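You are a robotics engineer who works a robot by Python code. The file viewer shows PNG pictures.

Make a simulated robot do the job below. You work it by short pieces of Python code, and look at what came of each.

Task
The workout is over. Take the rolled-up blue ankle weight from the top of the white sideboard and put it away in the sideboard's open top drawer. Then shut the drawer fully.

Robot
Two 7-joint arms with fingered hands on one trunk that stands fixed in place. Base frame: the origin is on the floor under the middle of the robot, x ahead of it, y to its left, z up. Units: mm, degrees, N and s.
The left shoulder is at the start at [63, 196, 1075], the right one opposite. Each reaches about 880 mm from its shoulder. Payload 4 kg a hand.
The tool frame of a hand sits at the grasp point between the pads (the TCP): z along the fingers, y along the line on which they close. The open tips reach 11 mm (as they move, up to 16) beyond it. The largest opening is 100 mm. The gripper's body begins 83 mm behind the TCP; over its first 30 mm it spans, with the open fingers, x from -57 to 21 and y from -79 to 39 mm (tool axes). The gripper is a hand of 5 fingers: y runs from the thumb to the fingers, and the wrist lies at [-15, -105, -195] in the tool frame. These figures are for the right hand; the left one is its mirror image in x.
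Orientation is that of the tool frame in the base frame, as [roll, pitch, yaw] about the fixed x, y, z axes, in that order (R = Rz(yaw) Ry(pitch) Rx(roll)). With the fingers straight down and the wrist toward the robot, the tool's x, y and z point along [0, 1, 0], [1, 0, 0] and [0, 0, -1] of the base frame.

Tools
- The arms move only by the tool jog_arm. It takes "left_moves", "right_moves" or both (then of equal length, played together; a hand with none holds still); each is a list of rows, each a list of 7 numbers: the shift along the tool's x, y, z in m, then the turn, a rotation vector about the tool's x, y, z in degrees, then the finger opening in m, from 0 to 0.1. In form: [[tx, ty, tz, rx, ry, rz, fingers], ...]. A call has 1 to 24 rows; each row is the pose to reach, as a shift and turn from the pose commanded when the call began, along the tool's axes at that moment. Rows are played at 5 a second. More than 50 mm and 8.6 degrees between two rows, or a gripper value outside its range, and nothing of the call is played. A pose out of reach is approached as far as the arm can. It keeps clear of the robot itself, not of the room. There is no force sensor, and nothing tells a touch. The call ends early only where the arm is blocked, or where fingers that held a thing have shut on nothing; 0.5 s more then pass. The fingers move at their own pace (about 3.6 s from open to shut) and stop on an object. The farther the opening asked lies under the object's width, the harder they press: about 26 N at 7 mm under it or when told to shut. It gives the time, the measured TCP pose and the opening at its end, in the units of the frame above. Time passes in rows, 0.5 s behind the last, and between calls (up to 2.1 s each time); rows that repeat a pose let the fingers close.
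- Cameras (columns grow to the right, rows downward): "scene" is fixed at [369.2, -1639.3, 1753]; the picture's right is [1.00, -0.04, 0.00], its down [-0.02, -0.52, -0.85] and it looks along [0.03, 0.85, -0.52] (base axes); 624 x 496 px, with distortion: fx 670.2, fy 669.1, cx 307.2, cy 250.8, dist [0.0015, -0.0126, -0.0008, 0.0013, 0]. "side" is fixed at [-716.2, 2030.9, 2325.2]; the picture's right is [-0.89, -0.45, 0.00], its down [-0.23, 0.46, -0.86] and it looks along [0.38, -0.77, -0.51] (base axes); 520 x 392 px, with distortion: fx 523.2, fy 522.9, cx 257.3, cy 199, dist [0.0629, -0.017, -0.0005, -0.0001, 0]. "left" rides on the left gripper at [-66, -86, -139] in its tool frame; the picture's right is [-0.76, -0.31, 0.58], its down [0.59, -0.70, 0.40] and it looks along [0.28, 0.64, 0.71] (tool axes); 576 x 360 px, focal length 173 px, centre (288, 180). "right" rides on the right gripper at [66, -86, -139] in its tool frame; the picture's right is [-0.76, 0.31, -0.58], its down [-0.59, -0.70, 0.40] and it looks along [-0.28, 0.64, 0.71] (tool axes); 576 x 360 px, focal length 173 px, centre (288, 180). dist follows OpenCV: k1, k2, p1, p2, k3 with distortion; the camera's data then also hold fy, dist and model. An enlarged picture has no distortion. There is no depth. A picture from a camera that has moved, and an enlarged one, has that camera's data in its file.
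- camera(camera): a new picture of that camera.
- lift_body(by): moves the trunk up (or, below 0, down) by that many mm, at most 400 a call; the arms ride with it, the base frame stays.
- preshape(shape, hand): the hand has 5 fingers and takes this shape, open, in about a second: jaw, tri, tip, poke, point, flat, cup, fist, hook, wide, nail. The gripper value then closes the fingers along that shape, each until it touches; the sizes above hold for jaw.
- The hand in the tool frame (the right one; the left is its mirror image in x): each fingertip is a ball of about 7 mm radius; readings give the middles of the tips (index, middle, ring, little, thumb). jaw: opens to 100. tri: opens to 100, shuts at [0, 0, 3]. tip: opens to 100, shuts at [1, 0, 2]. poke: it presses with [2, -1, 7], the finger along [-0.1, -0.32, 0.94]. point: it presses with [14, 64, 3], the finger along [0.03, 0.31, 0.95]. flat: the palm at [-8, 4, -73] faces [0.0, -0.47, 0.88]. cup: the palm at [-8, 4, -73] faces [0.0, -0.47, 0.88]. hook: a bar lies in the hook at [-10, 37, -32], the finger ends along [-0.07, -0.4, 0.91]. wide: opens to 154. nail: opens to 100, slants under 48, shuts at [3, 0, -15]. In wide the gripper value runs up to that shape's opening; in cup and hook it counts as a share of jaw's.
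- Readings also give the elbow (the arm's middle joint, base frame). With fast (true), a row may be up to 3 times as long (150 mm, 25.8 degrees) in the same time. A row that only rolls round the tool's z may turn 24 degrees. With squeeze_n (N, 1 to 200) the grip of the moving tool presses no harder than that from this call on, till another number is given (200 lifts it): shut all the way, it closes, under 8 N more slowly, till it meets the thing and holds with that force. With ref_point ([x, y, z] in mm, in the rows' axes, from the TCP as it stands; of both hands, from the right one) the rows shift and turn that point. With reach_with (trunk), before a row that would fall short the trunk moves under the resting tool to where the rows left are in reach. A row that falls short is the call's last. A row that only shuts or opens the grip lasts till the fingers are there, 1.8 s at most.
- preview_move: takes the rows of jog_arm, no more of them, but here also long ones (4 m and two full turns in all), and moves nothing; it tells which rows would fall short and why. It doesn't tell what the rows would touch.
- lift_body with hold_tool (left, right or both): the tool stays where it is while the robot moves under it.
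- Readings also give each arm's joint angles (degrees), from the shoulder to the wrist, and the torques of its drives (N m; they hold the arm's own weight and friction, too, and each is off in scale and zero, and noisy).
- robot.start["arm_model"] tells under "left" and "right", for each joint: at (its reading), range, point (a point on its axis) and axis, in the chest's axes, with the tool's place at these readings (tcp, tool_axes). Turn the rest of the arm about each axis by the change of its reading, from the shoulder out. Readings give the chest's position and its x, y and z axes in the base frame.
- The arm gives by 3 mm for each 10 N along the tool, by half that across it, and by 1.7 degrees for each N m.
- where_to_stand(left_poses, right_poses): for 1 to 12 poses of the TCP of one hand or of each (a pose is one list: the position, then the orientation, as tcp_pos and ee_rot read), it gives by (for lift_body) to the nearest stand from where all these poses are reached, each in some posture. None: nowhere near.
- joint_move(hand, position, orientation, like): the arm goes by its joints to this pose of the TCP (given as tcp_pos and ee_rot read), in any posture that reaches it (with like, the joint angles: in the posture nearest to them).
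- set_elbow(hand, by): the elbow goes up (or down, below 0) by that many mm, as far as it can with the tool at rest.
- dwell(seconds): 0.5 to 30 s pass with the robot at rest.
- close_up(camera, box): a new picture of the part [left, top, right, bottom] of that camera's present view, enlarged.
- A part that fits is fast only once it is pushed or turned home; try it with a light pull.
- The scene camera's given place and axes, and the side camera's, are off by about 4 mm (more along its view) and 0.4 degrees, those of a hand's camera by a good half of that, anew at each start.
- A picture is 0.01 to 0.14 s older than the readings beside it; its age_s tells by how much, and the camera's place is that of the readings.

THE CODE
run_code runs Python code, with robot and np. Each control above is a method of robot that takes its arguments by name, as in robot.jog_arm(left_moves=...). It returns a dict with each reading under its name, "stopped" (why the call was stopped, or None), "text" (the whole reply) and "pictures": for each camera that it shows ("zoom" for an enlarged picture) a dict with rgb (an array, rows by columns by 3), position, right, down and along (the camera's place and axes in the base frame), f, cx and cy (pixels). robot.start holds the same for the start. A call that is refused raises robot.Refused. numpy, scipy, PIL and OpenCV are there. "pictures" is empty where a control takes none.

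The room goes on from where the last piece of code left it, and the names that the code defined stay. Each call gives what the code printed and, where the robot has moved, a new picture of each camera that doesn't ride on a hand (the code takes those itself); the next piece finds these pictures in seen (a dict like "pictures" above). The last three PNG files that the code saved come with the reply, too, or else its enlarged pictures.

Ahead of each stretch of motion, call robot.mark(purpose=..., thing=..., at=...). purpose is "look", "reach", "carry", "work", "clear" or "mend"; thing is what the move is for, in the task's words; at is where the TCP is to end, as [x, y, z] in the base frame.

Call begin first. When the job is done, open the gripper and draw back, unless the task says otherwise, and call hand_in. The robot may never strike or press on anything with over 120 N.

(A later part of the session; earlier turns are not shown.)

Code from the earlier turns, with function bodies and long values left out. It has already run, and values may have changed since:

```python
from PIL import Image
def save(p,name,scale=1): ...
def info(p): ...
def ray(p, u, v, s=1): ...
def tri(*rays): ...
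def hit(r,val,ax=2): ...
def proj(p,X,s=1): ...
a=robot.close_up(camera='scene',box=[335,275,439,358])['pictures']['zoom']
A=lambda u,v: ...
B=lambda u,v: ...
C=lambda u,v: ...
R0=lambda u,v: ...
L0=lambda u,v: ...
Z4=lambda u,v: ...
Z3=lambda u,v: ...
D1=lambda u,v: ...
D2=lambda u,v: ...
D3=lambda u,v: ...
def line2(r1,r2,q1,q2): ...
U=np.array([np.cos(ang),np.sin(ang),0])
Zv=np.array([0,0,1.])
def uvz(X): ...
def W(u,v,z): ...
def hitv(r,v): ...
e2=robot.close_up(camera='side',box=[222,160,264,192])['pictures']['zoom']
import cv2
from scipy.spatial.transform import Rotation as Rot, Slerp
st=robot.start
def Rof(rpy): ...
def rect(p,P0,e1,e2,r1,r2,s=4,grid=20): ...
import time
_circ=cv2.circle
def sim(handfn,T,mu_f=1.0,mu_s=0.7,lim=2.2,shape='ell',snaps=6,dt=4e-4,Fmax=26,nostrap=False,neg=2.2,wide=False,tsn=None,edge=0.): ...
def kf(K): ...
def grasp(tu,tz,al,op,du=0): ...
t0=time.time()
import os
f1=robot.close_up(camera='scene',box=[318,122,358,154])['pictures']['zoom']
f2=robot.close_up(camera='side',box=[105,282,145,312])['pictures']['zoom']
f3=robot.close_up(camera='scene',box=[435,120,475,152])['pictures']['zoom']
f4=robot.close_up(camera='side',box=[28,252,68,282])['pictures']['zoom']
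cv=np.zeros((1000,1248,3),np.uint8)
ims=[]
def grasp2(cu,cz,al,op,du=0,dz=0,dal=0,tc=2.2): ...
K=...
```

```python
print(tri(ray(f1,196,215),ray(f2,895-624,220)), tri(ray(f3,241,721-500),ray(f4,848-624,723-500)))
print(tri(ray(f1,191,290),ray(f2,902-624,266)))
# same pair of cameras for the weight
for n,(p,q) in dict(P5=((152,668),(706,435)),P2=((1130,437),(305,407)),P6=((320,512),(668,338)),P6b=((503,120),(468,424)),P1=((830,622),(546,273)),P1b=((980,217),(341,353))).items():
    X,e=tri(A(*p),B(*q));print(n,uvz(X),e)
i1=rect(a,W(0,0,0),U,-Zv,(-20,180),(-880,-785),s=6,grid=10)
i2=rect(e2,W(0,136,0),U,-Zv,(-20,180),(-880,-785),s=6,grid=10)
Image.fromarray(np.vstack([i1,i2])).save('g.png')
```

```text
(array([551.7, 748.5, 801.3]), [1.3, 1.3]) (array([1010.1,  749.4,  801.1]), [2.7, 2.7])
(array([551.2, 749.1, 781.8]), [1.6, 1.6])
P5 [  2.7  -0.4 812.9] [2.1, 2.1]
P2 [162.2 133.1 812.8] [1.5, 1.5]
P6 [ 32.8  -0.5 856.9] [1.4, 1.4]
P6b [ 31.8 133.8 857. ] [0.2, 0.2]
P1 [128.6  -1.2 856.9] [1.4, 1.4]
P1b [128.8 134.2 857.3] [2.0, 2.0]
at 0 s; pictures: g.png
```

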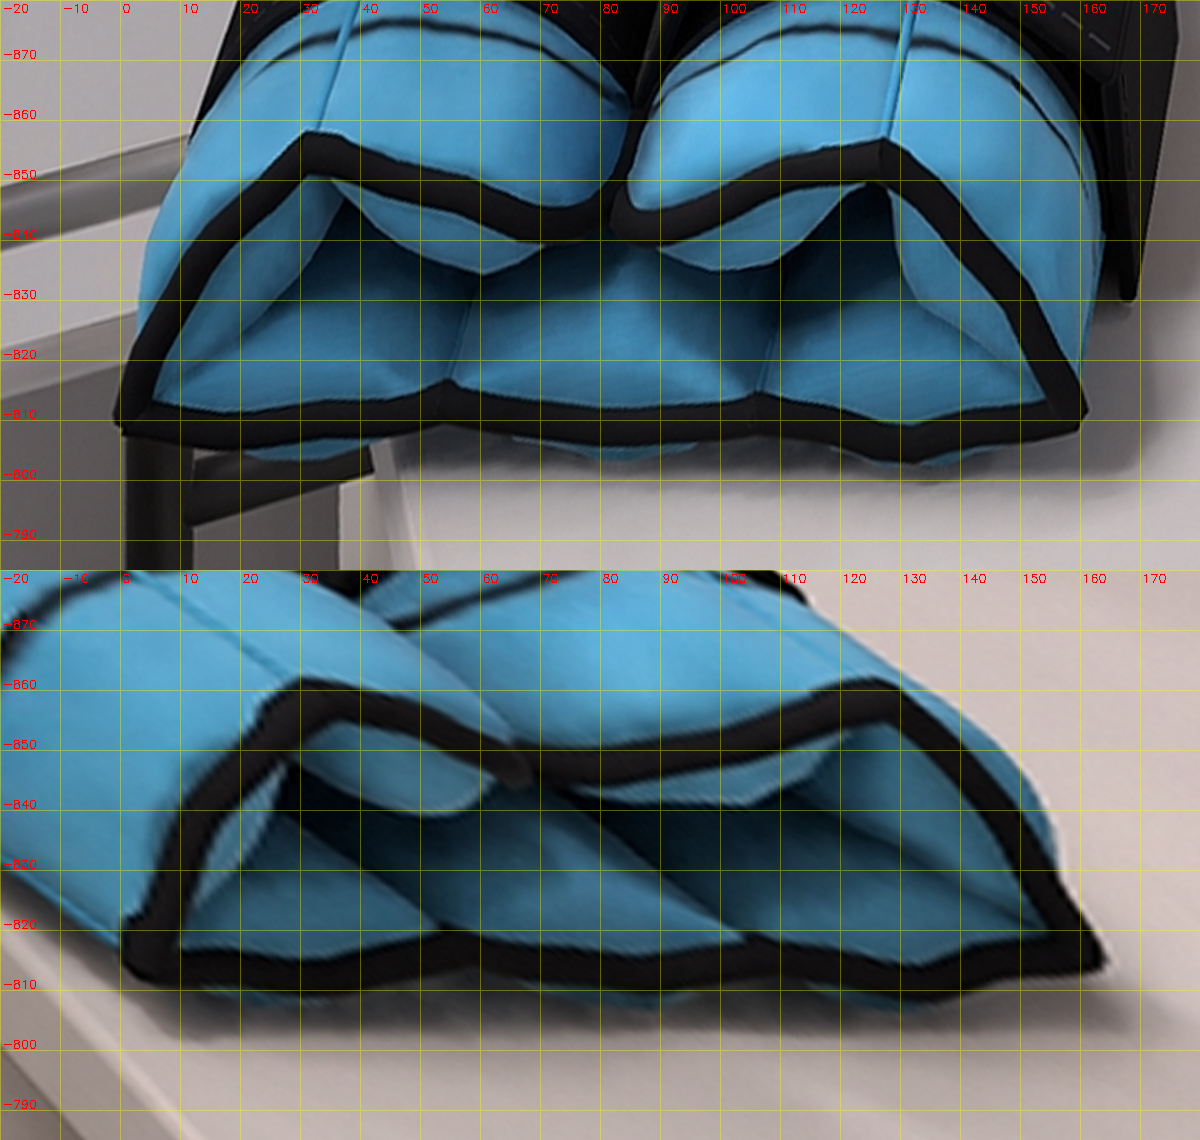

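```python
def sim(handfn,T,mu_f=1.0,mu_s=0.7,lim=2.2,shape='ell',dt=4e-4,Fmax=26,neg=2.2,tsn=None,closed=True):
    P=np.array([(79.8,834),(128.3,855.8),(159.6,812.8),(106.4,812.8),(53.2,812.8),(0,812.8),(31.3,855.8),(79.8,834),(93,869.5),(130.5,864),(161,841),(165,803.3)])/1000.
    n=11;d=P[1:]-P[:-1];L=np.linalg.norm(d,axis=1);th=np.unwrap(np.arctan2(d[:,1],d[:,0]));x=(P[1:]+P[:-1])/2
    x=x[:,0]+1j*x[:,1]
    m=np.array([.16]*7+[.06]*4);g=np.array([.16]*7+[.008]*4)*9.81;I=m*L**2/5
    bi=[];of=[];rr=[]
    if shape=='ell': sh=[(o,11.5*np.sqrt(1-o*o/(25**2-11.5**2))) for o in (0,5,-5,10,-10,14,-14,17,-17,19.6,-19.6)]
    elif shape=='lens': sh=[(o,36.5-np.hypot(25,o)) for o in (0,5,-5,10,-10,14,-14,17,-17,20,-20,23,-23)]
    else: sh=[(o,11.5) for o in (-12,-8,-4,0,4,8,12)]
    zt=.8013
    for i in range(7):
        for o,r in sh: bi.append(i);of.append(o/1e3);rr.append(r/1e3)
    for i in range(7,11):
        for o in np.linspace(-18 if i>7 else -8,18,15): bi.append(i);of.append(o/1e3);rr.append(.0015)
    nf=10
    bi=np.array(bi+[11]*nf+[12]*nf);of=np.array(of);rr=np.array(rr+[.0075]*(2*nf));N=len(bi);No=len(of)
    ok=np.triu((np.abs(bi[:,None]-bi[None,:])>1)|((bi[:,None]==10)&(bi[None,:]==11)),1)
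    if closed: ok&=~((bi[:,None]==0)&(bi[None,:]==6))
    v=np.zeros(n,complex);w=np.zeros(n);S=np.zeros((N,N));Sg=np.zeros(No);k=8e3;kj=4e4
    op=handfn(0)[3];Fs=0;out=[];prev=None;steps=int(T/dt);give=0
    sn=set(int(q/dt)-1 for q in tsn);ext=[1e9,-1e9]
    for s in range(steps):
        t=s*dt;hu,hz,al,oc=handfn(t)
        if oc<op and Fs<Fmax: op-=28*dt*min(1,(Fmax-Fs)/5)
        elif oc>op: op+=28*dt
        ey=np.exp(-1j*np.radians(al));ez=-1j*ey;c0=(hu+1j*hz)+give
        zz=np.linspace(3,-48,nf);inn=np.maximum(0,-17-zz)*0.3*op/100
        fc=np.r_[c0+ey*(-op/2-7.5+inn)+ez*zz,c0+ey*(op/2+7.5-inn)+ez*zz]/1e3
        e=np.exp(1j*th);c=np.r_[x[bi[:No]]+e[bi[:No]]*of,fc]
        fv=np.zeros(2,complex) if prev is None else (fc[[0,nf]]-prev)/dt;prev=fc[[0,nf]]
        if s%25==0: ii,jj=np.nonzero(ok&(np.abs(c[:,None]-c[None,:])<rr[:,None]+rr[None,:]+.004))
        F=np.zeros(13,complex);Tq=np.zeros(13);X=np.r_[x,0,0];Vv=np.r_[v,fv];Ww=np.r_[w,0,0]
        dd=c[ii]-c[jj];ds=np.abs(dd)+1e-9;nn=dd/ds;pen=np.maximum(0,rr[ii]+rr[jj]-ds);cp=c[ii]-nn*rr[ii]
        a_,b_=bi[ii],bi[jj];ra=cp-X[a_];rb=cp-X[b_];rv=(Vv[a_]+1j*Ww[a_]*ra-Vv[b_]-1j*Ww[b_]*rb)*nn.conj()
        fn=np.maximum(0,k*pen-3*rv.real*(pen>0));mu=np.where(b_>10,mu_f,mu_s)
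        ft=np.clip(S[ii,jj]-k*rv.imag*dt,-mu*fn,mu*fn);S[ii,jj]=ft;f=(fn+1j*ft)*nn
        np.add.at(F,a_,f);np.add.at(F,b_,-f);np.add.at(Tq,a_,(ra.conj()*f).imag);np.add.at(Tq,b_,-(rb.conj()*f).imag)
        Fs+=(((F[12]-F[11])*np.conj(ey)).real/2-Fs)*0.05
        b0=bi[:No];pen=np.maximum(0,zt+rr[:No]-c[:No].imag);ra=c[:No]-1j*rr[:No]-x[b0];rv=v[b0]+1j*w[b0]*ra
        fn=np.maximum(0,k*pen-5*rv.imag*(pen>0));Sg=np.clip(Sg-k*rv.real*dt,-mu_s*fn,mu_s*fn);f=Sg+1j*fn
        np.add.at(F,b0,f);np.add.at(Tq,b0,(ra.conj()*f).imag)
        hf=F[11]+F[12];give+=(hf.real*.2+1j*hf.imag*.3-give)*dt/0.08;F=F[:n];Tq=Tq[:n];r=e*L/2
        f=kj*((x[1:]-r[1:])-(x[:-1]+r[:-1]))+10*((v[1:]-1j*w[1:]*r[1:])-(v[:-1]+1j*w[:-1]*r[:-1]))
        F[:-1]+=f;F[1:]-=f;Tq[:-1]+=(r[:-1].conj()*f).imag;Tq[1:]+=(r[1:].conj()*f).imag
        if closed:
            f=kj*((x[0]-r[0])-(x[6]+r[6]))+10*((v[0]-1j*w[0]*r[0])-(v[6]+1j*w[6]*r[6]));F[6]+=f;F[0]-=f;Tq[6]+=(r[6].conjugate()*f).imag;Tq[0]+=(r[0].conjugate()*f).imag
        q=th[1:]-th[:-1];tq=8*(q-np.clip(q,-lim,np.array([neg]*6+[2.2]*4)))+np.array([2e-3]*6+[1e-4]*4)*(w[1:]-w[:-1]);Tq[:-1]+=tq;Tq[1:]-=tq
        dm=60 if t<.15 else 2
        v+=dt*((F-1j*g)/m-dm*v);w+=dt*(Tq/I-dm*w);x+=v*dt;th+=w*dt
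        if s in sn: out.append((t,c.copy(),op,Fs,hf))
    ims=[]
    for t,c,op,Fs,hf in out:
        im=np.full((260,260,3),255,np.uint8)
        for cc,r,b_ in zip(c,rr,bi): cv2.circle(im,(int((cc.real*1e3+50)*16),int((1045-cc.imag*1e3)*16)),int(r*16e3),(200,0,0) if b_>10 else (0,0,0) if b_>6 else (0,120+b_%2*70,255),-1,cv2.LINE_AA,4)
        cv2.line(im,(0,244),(260,244),(0,0,0));cv2.line(im,(50,244),(50,260),(0,0,0));cv2.putText(im,'t%.1f op%.0f F%.0f %.0f,%.0f'%(t,op,Fs,hf.real,hf.imag),(2,12),0,.4,(0,0,0));ims.append(im)
    return np.vstack([np.hstack(ims[i:i+6]) for i in range(0,len(ims),6)]),(bool(x[:7].imag.max()>.91),round(op))
def grasp3(fu,fz,al,op,du=0,dz=0,dal=0,tc=2.2):
    ey=np.exp(-1j*np.radians(al));c=fu+1j*fz-ey*(op/2+7.5)+1j*ey*3;cu,cz=c.real,c.imag
    return [(0,cu,cz+40,al,op),(.7,cu,cz,al,0),(tc,cu+du,cz+dz,al+dal,0),(tc+1.4,85,955,-8,0),(tc+2,85,955,-8,0)]
ims=[]
for args in [(78,847,-22,88),(78,847,-22,88,8,0),(78,847,-28,92),(78,844,-22,88,0,-3),(78,852,-22,88),(74,848,-25,88,0,-3)]:
    rs=[]
    for sh,mu in (('ell',1),('lens',1),('cap',1),('ell',.6),('lens',.6)):
        im,res=sim(kf(grasp3(*args)),4.2,tsn=[.7,1.3,2.2,2.7,3.2,4.2],shape=sh,mu_f=mu);rs.append(res)
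        if sh=='lens' and mu==1: ims.append(im)
    print(args,rs)
Image.fromarray(np.vstack(ims)).save('s1.png')
```

```text
(78, 847, -22, 88) [(True, 49), (True, 47), (True, 49), (True, 48), (True, 47)]
(78, 847, -22, 88, 8, 0) [(False, 14), (True, 48), (False, 16), (False, 13), (True, 47)]
(78, 847, -28, 92) [(True, 50), (True, 49), (True, 50), (True, 49), (True, 48)]
(78, 844, -22, 88, 0, -3) [(False, 14), (True, 48), (False, 17), (False, 14), (True, 47)]
(78, 852, -22, 88) [(True, 47), (True, 46), (True, 49), (True, 47), (True, 46)]
(74, 848, -25, 88, 0, -3) [(True, 49), (True, 48), (True, 49), (True, 49), (True, 47)]
at 0 s; pictures: s1.png
```

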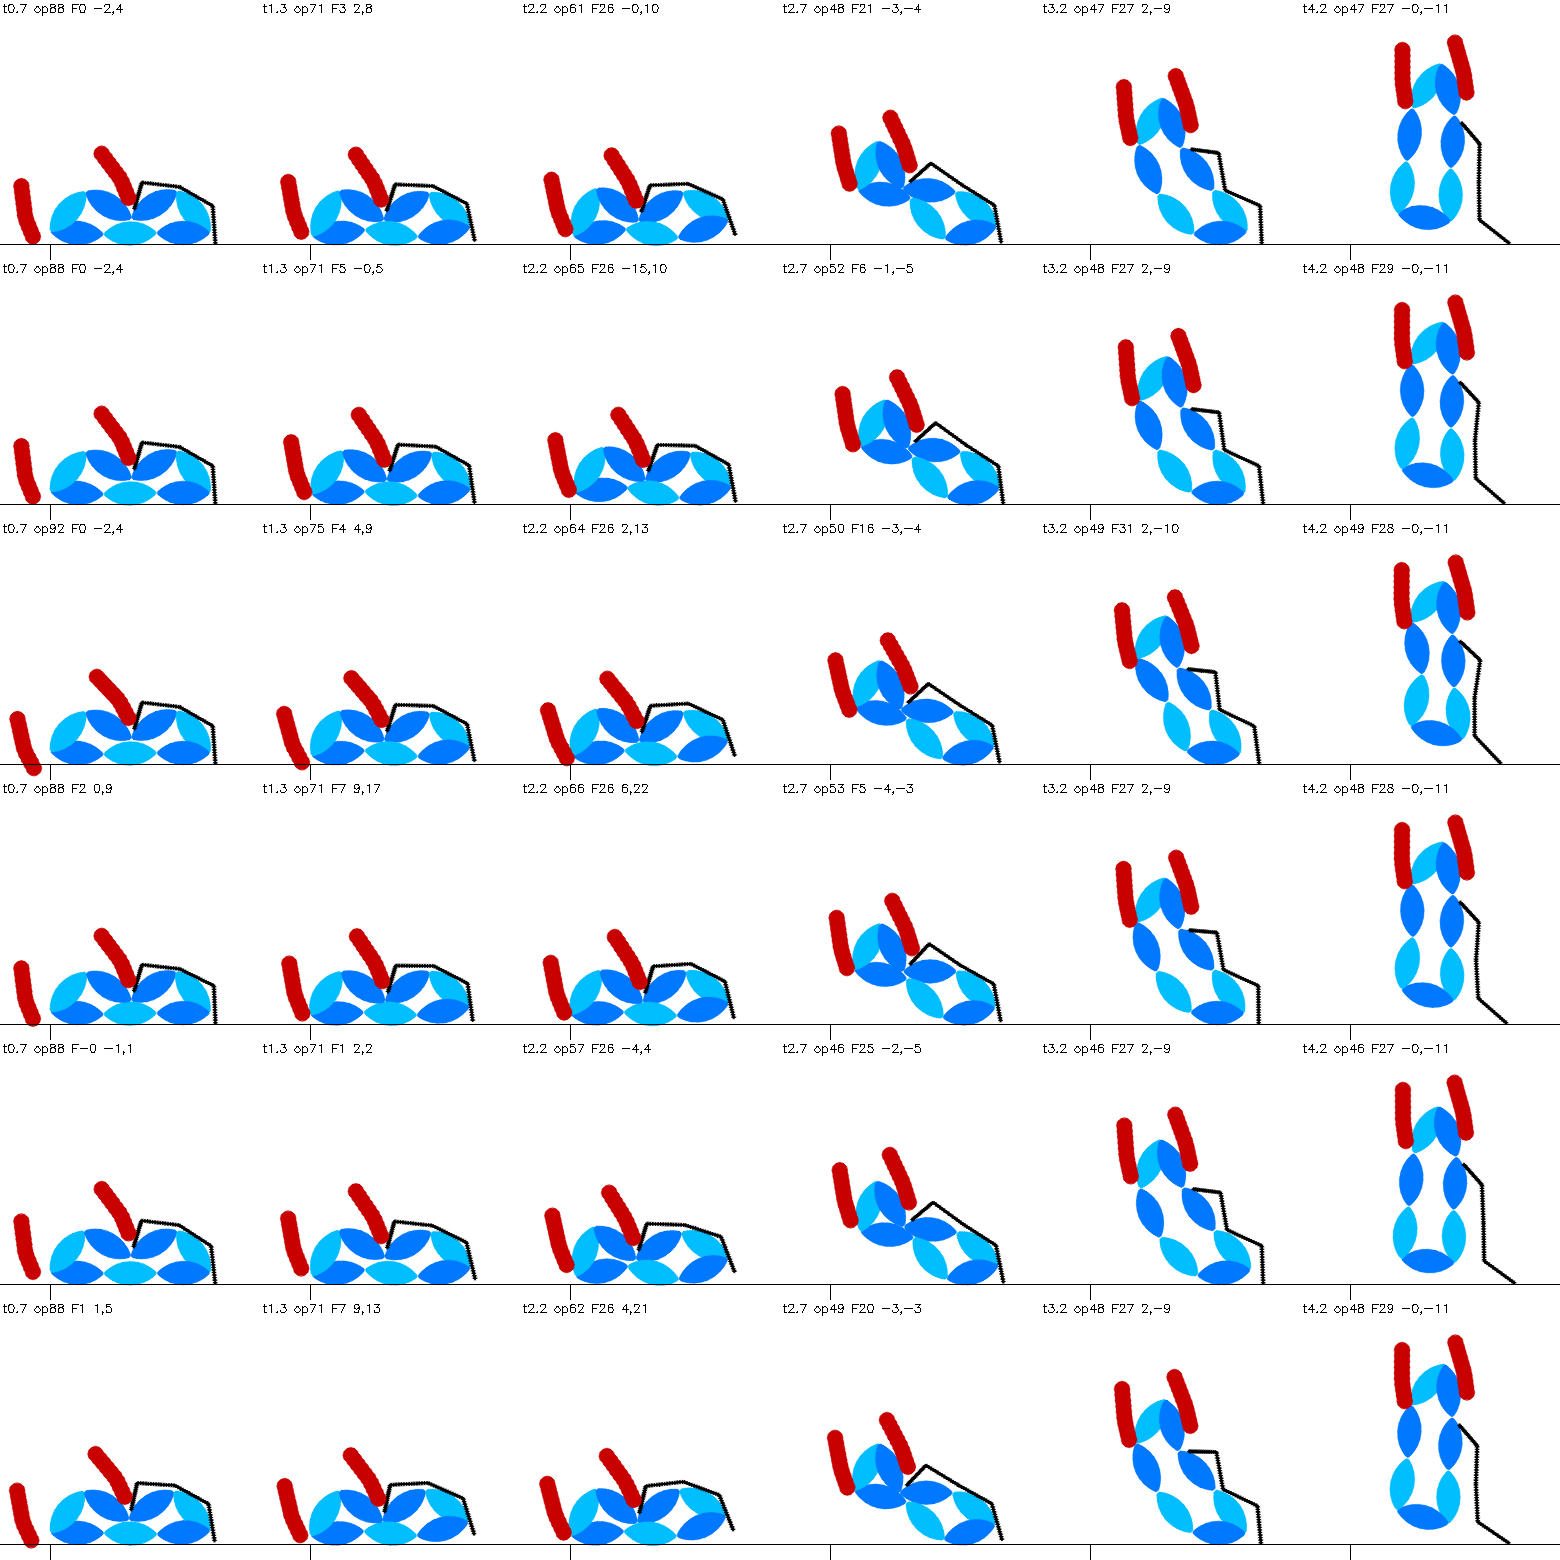

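```python
def grasp4(fu,fz,al,op,back=0,zr=858):
    ey=np.exp(-1j*np.radians(al));c=fu+1j*fz-ey*(op/2+7.5)+1j*ey*3;cu,cz=c.real,c.imag
    return [(0,cu,cz+40,al,op),(.7,cu,cz,al,0),(1.7,cu,cz,al,0),(2.9,cu+3,cz+22,al,0),(4.3,85,975,0,0),(5,85,975,0,0),(5.5,85,935,0,0),(6.8,85-back,zr,0,80),(8,85-back,zr,0,80),(8.6,85-back,zr+60,0,80)]
for fu,fz in [(77,849),(72,849),(82,849),(77,844),(77,855),(72,855)]:
    rs=[]
    for sh,mu,cl in (('ell',1,True),('lens',.6,True),('cap',1,True),('ell',.6,True),('ell',.8,False)):
        im,res=sim(kf(grasp4(fu,fz,-26,88)),4.4,tsn=[.7,1.3,2.2,2.7,3.2,4.2],shape=sh,mu_f=mu,closed=cl);rs.append(res)
    print(fu,fz,rs)
ims=[]
for back,zr,sh in[(0,858,'ell'),(20,850,'ell'),(35,842,'ell'),(-15,852,'ell'),(0,858,'lens')]:
    im,res=sim(kf(grasp4(77,849,-26,88,back,zr)),8.8,tsn=[2.9,5.0,6.0,6.8,7.6,8.8],shape=sh);ims.append(im)
Image.fromarray(np.vstack(ims)).save('s1.png')
```

```text
77 849 [(True, 49), (True, 47), (True, 50), (True, 49), (True, 49)]
72 849 [(True, 49), (True, 47), (True, 49), (True, 49), (True, 49)]
82 849 [(True, 51), (True, 49), (True, 49), (True, 50), (True, 50)]
77 844 [(True, 50), (True, 48), (True, 50), (True, 49), (True, 50)]
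77 855 [(True, 49), (True, 46), (True, 49), (True, 48), (True, 49)]
72 855 [(True, 48), (False, 29), (True, 49), (True, 47), (True, 49)]
at 0 s; pictures: s1.png
```

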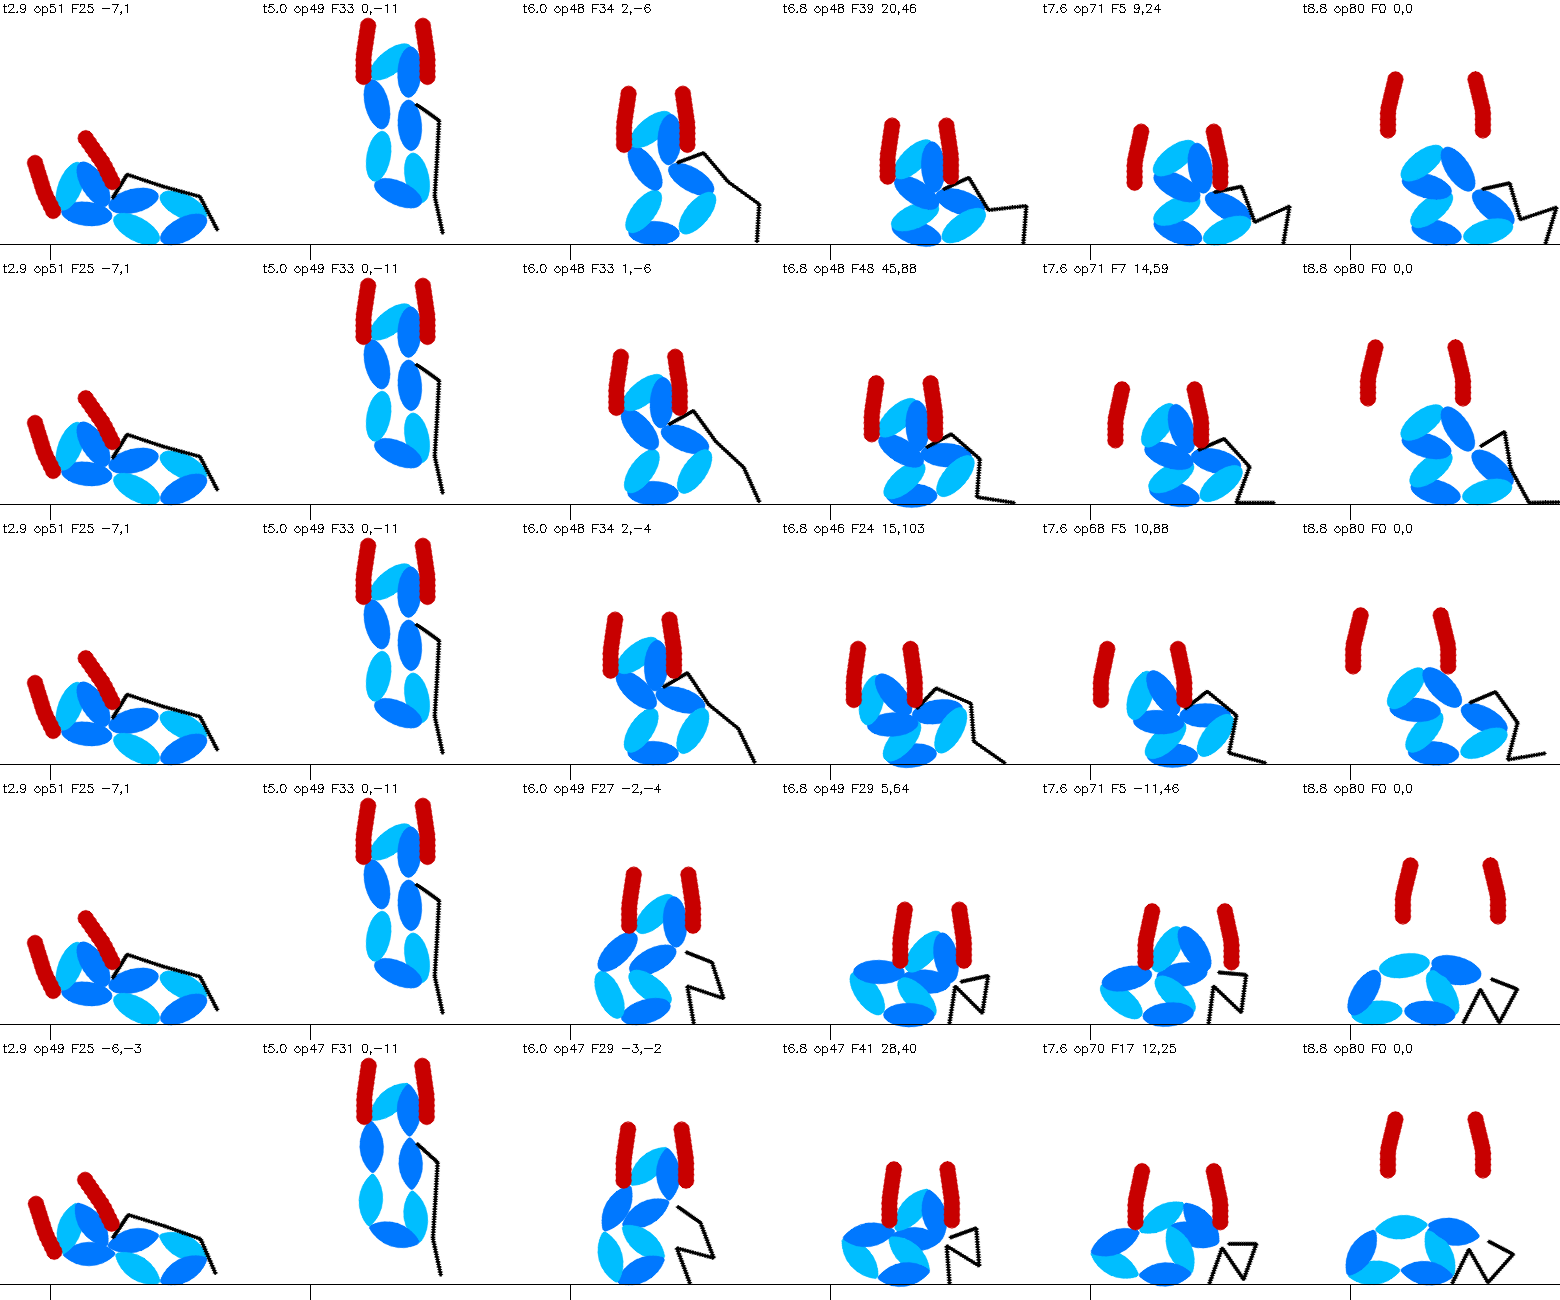

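```python
from scipy.interpolate import PchipInterpolator, CubicSpline
def Rtool(head,tilt):
    # head: heading of thumb->fingers (deg); tilt: fingers side up
    h_=np.radians(head);t=np.radians(tilt);u=np.array([np.cos(h_),np.sin(h_),0]);v=np.array([-np.sin(h_),np.cos(h_),0])
    return np.stack([v,u*np.cos(t)+Zv*np.sin(t),-Zv*np.cos(t)+u*np.sin(t)],1)
def rpy(R): return Rot.from_matrix(R).as_euler('xyz',degrees=True)
cmd={'P':np.array(st['right_tcp_pos'],float),'R':Rof(st['right_ee_rot']),'g':100.}
def torows(poses):
    return [list(map(float,np.r_[cmd['R'].T@(P-cmd['P'])/1000,Rot.from_matrix(cmd['R'].T@R).as_rotvec(degrees=True),np.clip(g/1000,0,0.1)])) for P,R,g in poses]
def path(wps,n,ease=True,start=None):
    s0=start or (cmd['P'],cmd['R'],cmd['g'])
    wps=[s0]+list(wps)
    M=np.array([np.r_[P,Rot.from_matrix(s0[1].T@R).as_rotvec(degrees=True),g] for P,R,g in wps])
    d=np.diff(M,axis=0);s=np.r_[0,np.cumsum(np.maximum(np.linalg.norm(d[:,:3],axis=1),4*np.linalg.norm(d[:,3:6],axis=1))+1e-6)];s/=s[-1]
    f=PchipInterpolator(s,M);t=np.arange(1,n+1)/n
    if ease: t=0.75*(3*t**2-2*t**3)+0.25*t
    return [(m[:3],s0[1]@Rot.from_rotvec(m[3:6],degrees=True).as_matrix(),m[6]) for m in f(t)]
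def show(r):
    print('stopped',r['stopped'],'t',r['t'])
    for k in ('right_tcp_pos','right_ee_rot','right_gripper_width','right_fingertips','right_joint angles','right_joint torques','right_elbow','chest position','left_tcp_pos'): print(' ',k,r.get(k))
def go(poses,**kw):
    global last
    last=robot.jog_arm(right_moves=torows(poses),**kw)
    cmd['P'],cmd['R'],cmd['g']=np.array(poses[-1][0]),poses[-1][1],poses[-1][2]
    show(last);print('  cmd',cmd['P'],rpy(cmd['R']))
    if last['stopped']: print(last['text'])
    return last
Rg=Rtool(-21.8,26)
Pg=W(78,73,850)-Rg@np.array([0,51,3.])
print(Pg,rpy(Rg),uvz(Pg),uvz(Pg+Rg@np.array([0,-52,3.])))
pre=path([(Pg+[-12,5,95],Rtool(-19,22),90),(Pg+[0,0,42],Rg,88)],9)
print(robot.preview_move(right_moves=torows(pre+[(Pg,Rg,88),(W(80,73,990),Rtool(-21.8,5),50),(np.array([480,-178,990.]),Rtool(0,5),50),(np.array([480,-178,800.]),Rtool(0,5),50),(np.array([480,-178,650.]),Rtool(0,5),50)]))['text'])
```

```text
[ 561.55 -392.68  830.34] [154.    0.   68.2] [ 30.8  73.  830.3] [-14.6  73.  804.8]
every row is in reach
right fingertips at the last pose, as now bent (base frame): [[535.0, -172.0, 655.0], [537.0, -189.0, 652.0], [537.0, -206.0, 656.0], [531.0, -221.0, 676.0], [422.0, -178.0, 643.0]]
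at 0 s; pictures: scene, side
```

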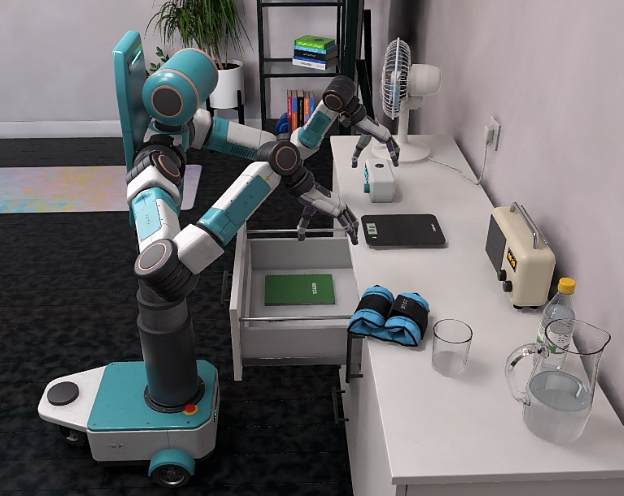

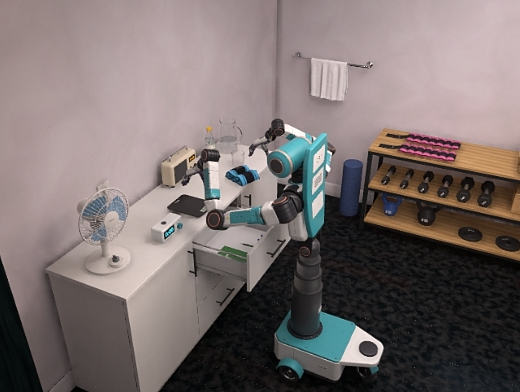

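```python
robot.mark(purpose='reach',thing='rolled-up blue ankle weight',at=[float(x) for x in Pg])
r=go(pre)
def snap(sbox=[325,235,465,360],dbox=[200,132,287,208],tag='p'):
    global pa,pb,pc
    pa=robot.close_up(camera='scene',box=sbox)['pictures']['zoom'];save(pa,tag+'a.png',2)
    pb=robot.close_up(camera='side',box=dbox)['pictures']['zoom'];save(pb,tag+'b.png',2)
    pc=robot.camera(camera='right')['pictures']['right'];save(pc,tag+'c.png',2)
def tips(r): return np.array(r['right_tcp_pos'])+np.array(r['right_fingertips'])@Rof(r['right_ee_rot']).T
snap()
for X in tips(r): print(uvz(X),proj(pa,X,2),proj(pb,X,2),proj(pc,X,2))
```

```text
stopped None t 2.9
  right_tcp_pos [561.3, -392.2, 875.1]
  right_ee_rot [154.1, 0.0, 68.2]
  right_gripper_width 80.6
  right_fingertips [[6.0, 50.6, 0.8], [-11.0, 51.0, 3.7], [-27.2, 52.1, -0.9], [-42.7, 49.4, -19.0], [0.0, -52.9, 3.2]]
  right_joint angles [23.1, 68.7, -16.7, 124.4, 16.8, -69.7, 65.6]
  right_joint torques [8.17, 12.7, 7.04, 3.31, -0.86, 0.27, -0.13]
  right_elbow [125.5, -513.7, 954.4]
  chest position [43.7, -0.4, 1076.8]
  left_tcp_pos [622.5, 55.5, 992.3]
  cmd [ 561.55 -392.68  872.34] [154.    0.   68.2]
[ 76.3  79.3 896.5] [592.66 414.01] [497.01 353.3 ] [588.85 349.65]
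[ 77.9  62.3 894. ] [583.6  454.57] [517.72 347.12] [607.01 367.85]
[ 76.9  46.1 898.7] [567.38 471.73] [540.04 332.11] [631.5  379.05]
[ 66.6  30.6 913.8] [520.75 450.16] [571.7 306.8] [670.68 386.53]
[-15.8  73.3 849.1] [269.57 498.71] [610.4  479.36] [523.85 534.37]
at 4 s; pictures: scene, side, pa.png, pb.png, pc.png
```

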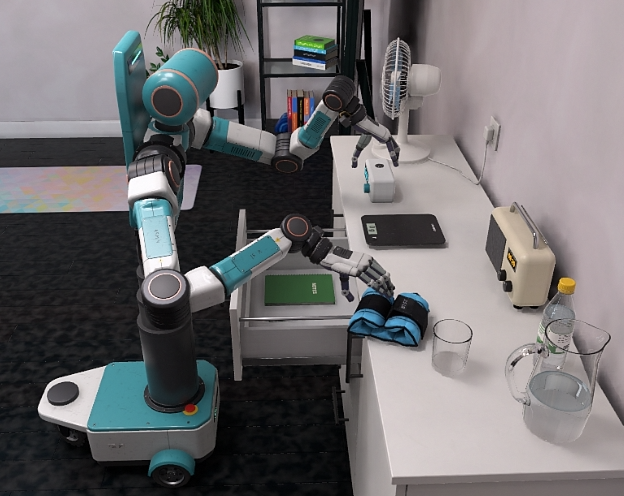

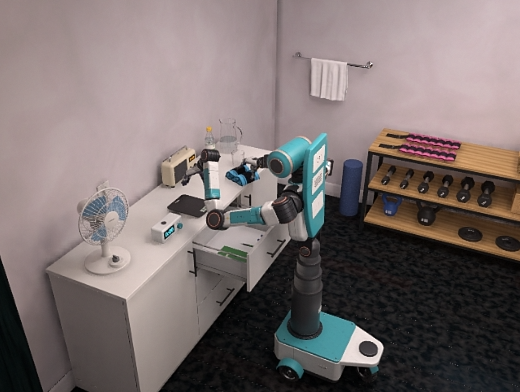

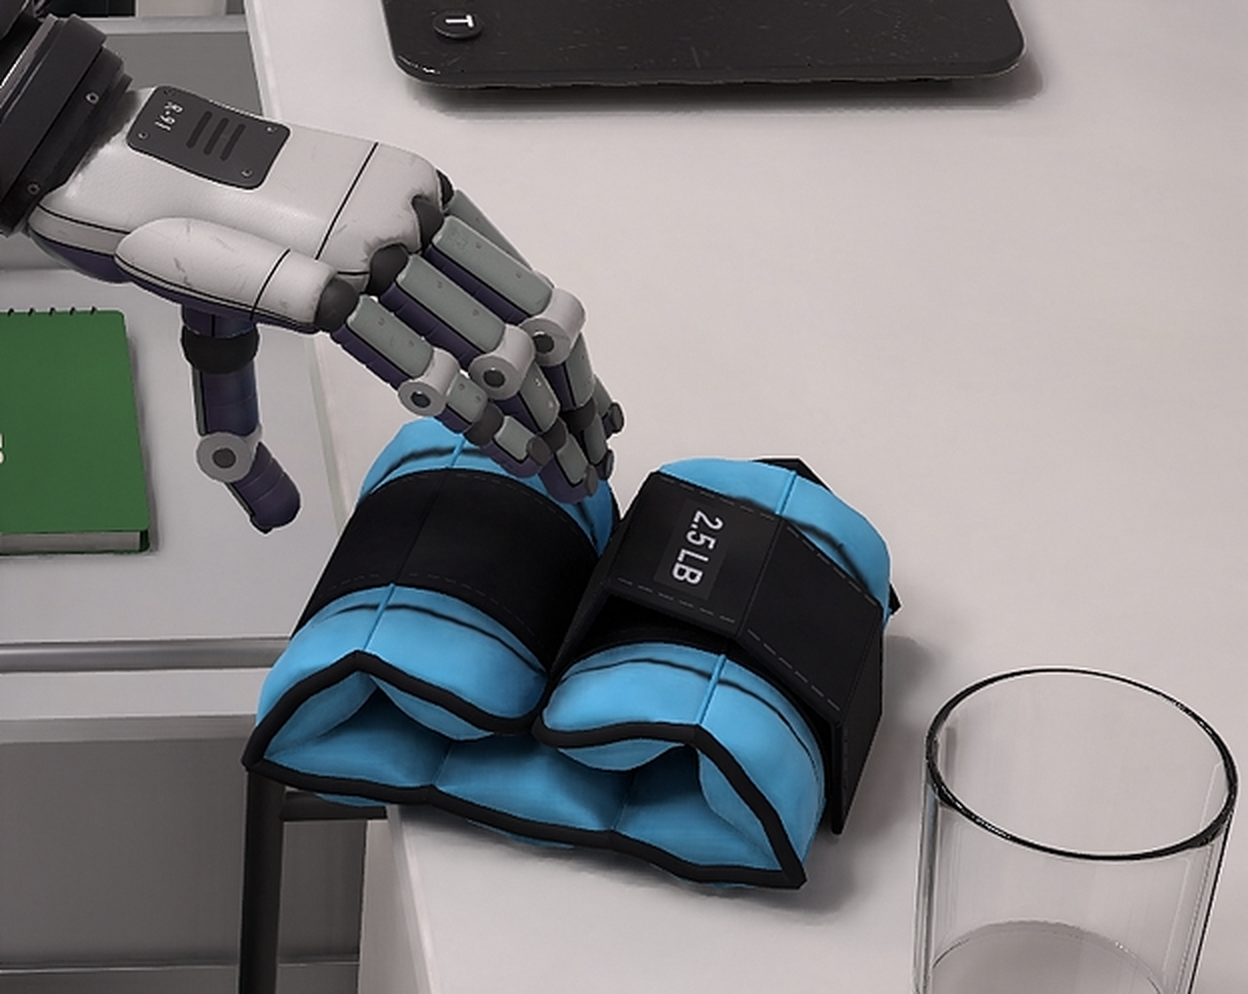

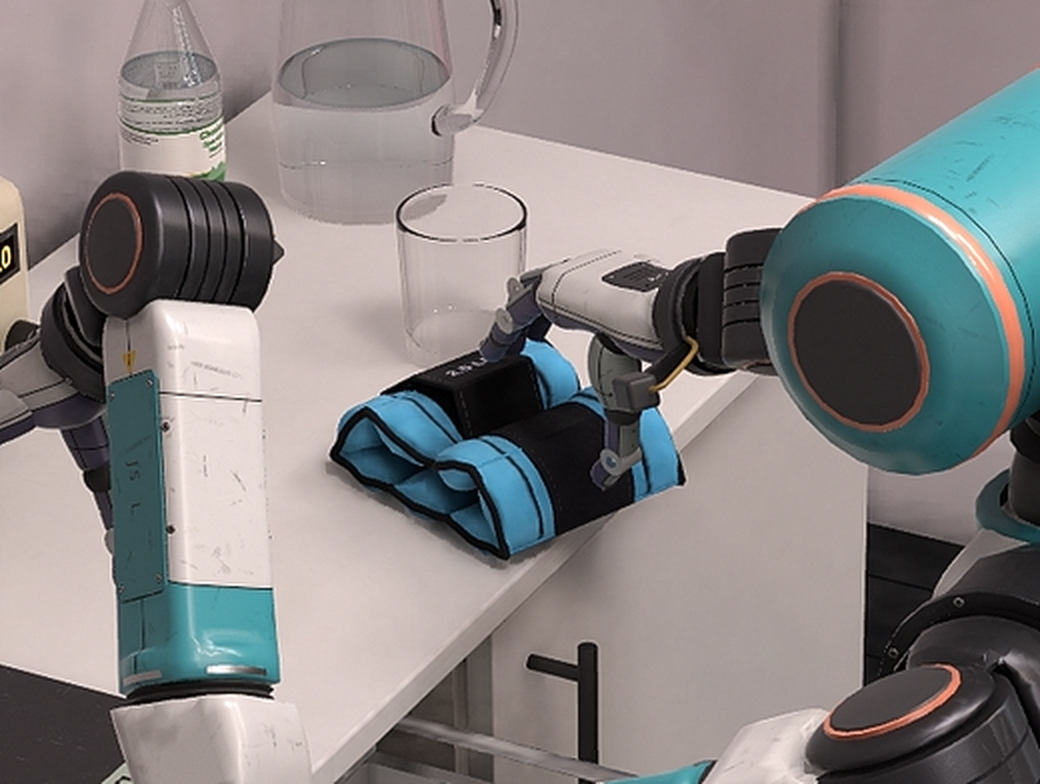

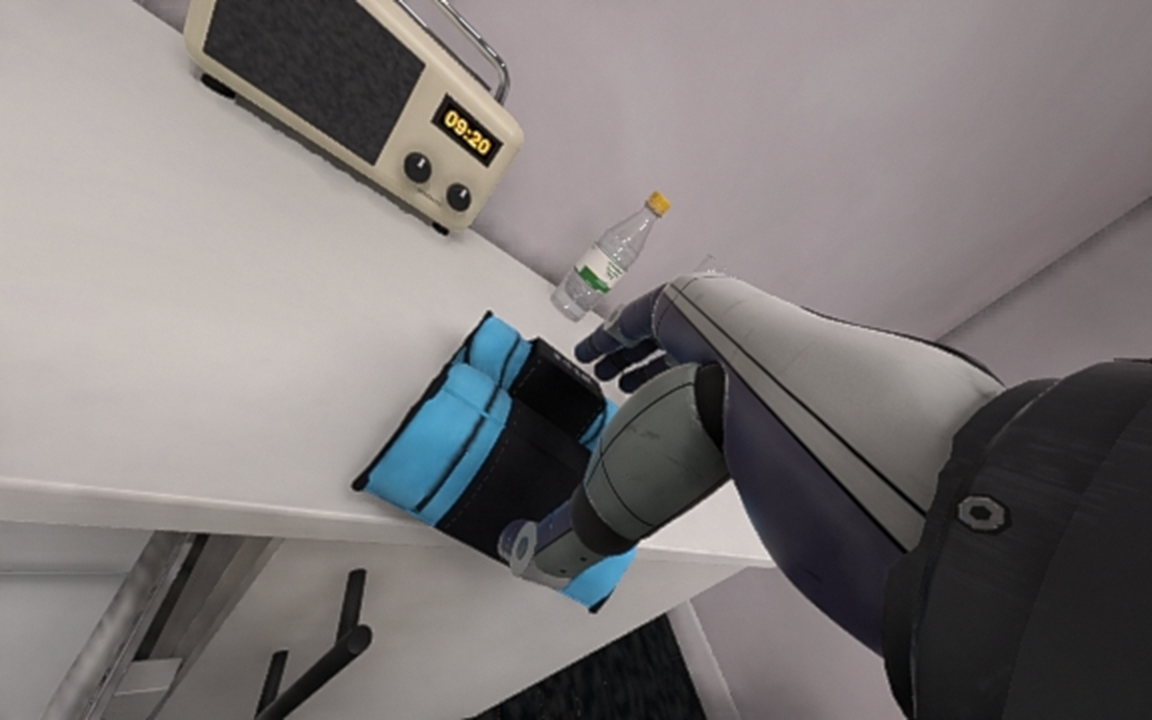

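```python
PC=lambda u,v:ray(pc,u,v,2)
for n,rs in dict(P5p=(PC(357,486),C(301,317)),P5m=(PC(594,609),C(551,659)),P5m2=(PC(594,609),A(152,668)),P2p=(PC(489,314),A(1130,437)),S1p=(PC(538,338),A(765,232))).items():
    X,e=tri(*rs);print(n,uvz(X),e)
print(uvz(tri(ray(pa,270,499,2),ray(pb,604,476,2))[0]),uvz(tri(ray(pa,594,414,2),ray(pb,491,349,2))[0]))
print(last['text'])
```

```text
P5p [  0.3 135.7 804.2] [0.8, 0.8]
P5m [ -3.   -1.3 809.4] [0.4, 0.4]
P5m2 [ -1.1  -0.3 810.1] [1.9, 1.9]
P2p [165.5 129.5 825.5] [9.8, 9.8]
S1p [ 93.8 100.5 871. ] [4.5, 4.5]
[-14.2  74.3 850. ] [ 78.   80.1 897.7]
t: 2.9
left_tcp_pos: [622.5, 55.5, 992.3]
left_ee_rot: [-179.9, 0.0, 90.0]
left_gripper_width: 100.0
left_shape: jaw
left_fingertips: [[-6.0, 55.0, 0.0], [10.3, 56.6, 3.5], [28.2, 58.2, 0.2], [42.7, 53.3, -20.9], [0.5, -58.0, 2.2]]
left_joint angles: [72.7, 9.0, -31.2, 96.7, 23.3, -115.0, 35.5]
left_joint torques: [23.25, -1.02, 5.44, 1.0, -0.55, 0.66, 0.1]
left_elbow: [382.9, 233.7, 950.8]
right_tcp_pos: [561.3, -392.2, 875.1]
right_ee_rot: [154.1, 0.0, 68.2]
right_gripper_width: 80.6
right_shape: jaw
right_fingertips: [[6.0, 50.6, 0.8], [-11.0, 51.0, 3.7], [-27.2, 52.1, -0.9], [-42.7, 49.4, -19.0], [0.0, -52.9, 3.2]]
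right_joint angles: [23.1, 68.7, -16.7, 124.4, 16.8, -69.7, 65.6]
right_joint torques: [8.17, 12.7, 7.04, 3.31, -0.86, 0.27, -0.13]
right_elbow: [125.5, -513.7, 954.4]
right joints allow a turn about the tool's z of: [230.0, -230.0]
trunk travel left (down, up): [-274.0, 473.0]
chest position: [43.7, -0.4, 1076.8]
chest axes: [[0.9896, -0.0002, -0.1435], [0.0002, 1.0, 0.0001], [0.1435, -0.0001, 0.9896]]
at 4 s; pictures: none, as the robot has not moved
```

```python
Pg2=Pg+[0,0,-2]
r=go(path([(Pg2,Rg,88)],4)+[(Pg2,Rg,0)])
snap()
for X in tips(r): print(uvz(X))
```

```text
stopped None t 9.0
  right_tcp_pos [559.0, -392.9, 831.7]
  right_ee_rot [153.6, -0.1, 68.2]
  right_gripper_width 58.5
  right_fingertips [[5.6, 37.7, 4.2], [-10.9, 37.8, 3.0], [-27.8, 37.4, 0.5], [-42.8, 34.0, -13.2], [-0.2, -37.3, 3.2]]
  right_joint angles [18.6, 66.9, -18.5, 122.4, 9.9, -65.5, 69.0]
  right_joint torques [6.91, 12.27, 5.87, 0.9, -0.46, 0.13, -0.16]
  right_elbow [118.8, -510.8, 939.4]
  chest position [42.1, 0.2, 1076.2]
  left_tcp_pos [621.5, 56.6, 993.2]
  cmd [ 561.55 -392.68  828.34] [154.    0.   68.2]
[ 64.2  77.4 844.7]
[ 63.8  60.9 845.8]
[ 62.3  44.  847.8]
[ 53.1  29.  858.6]
[ -3.4  71.7 812.2]
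at 9 s; pictures: scene, side, pa.png, pb.png, pc.png
```

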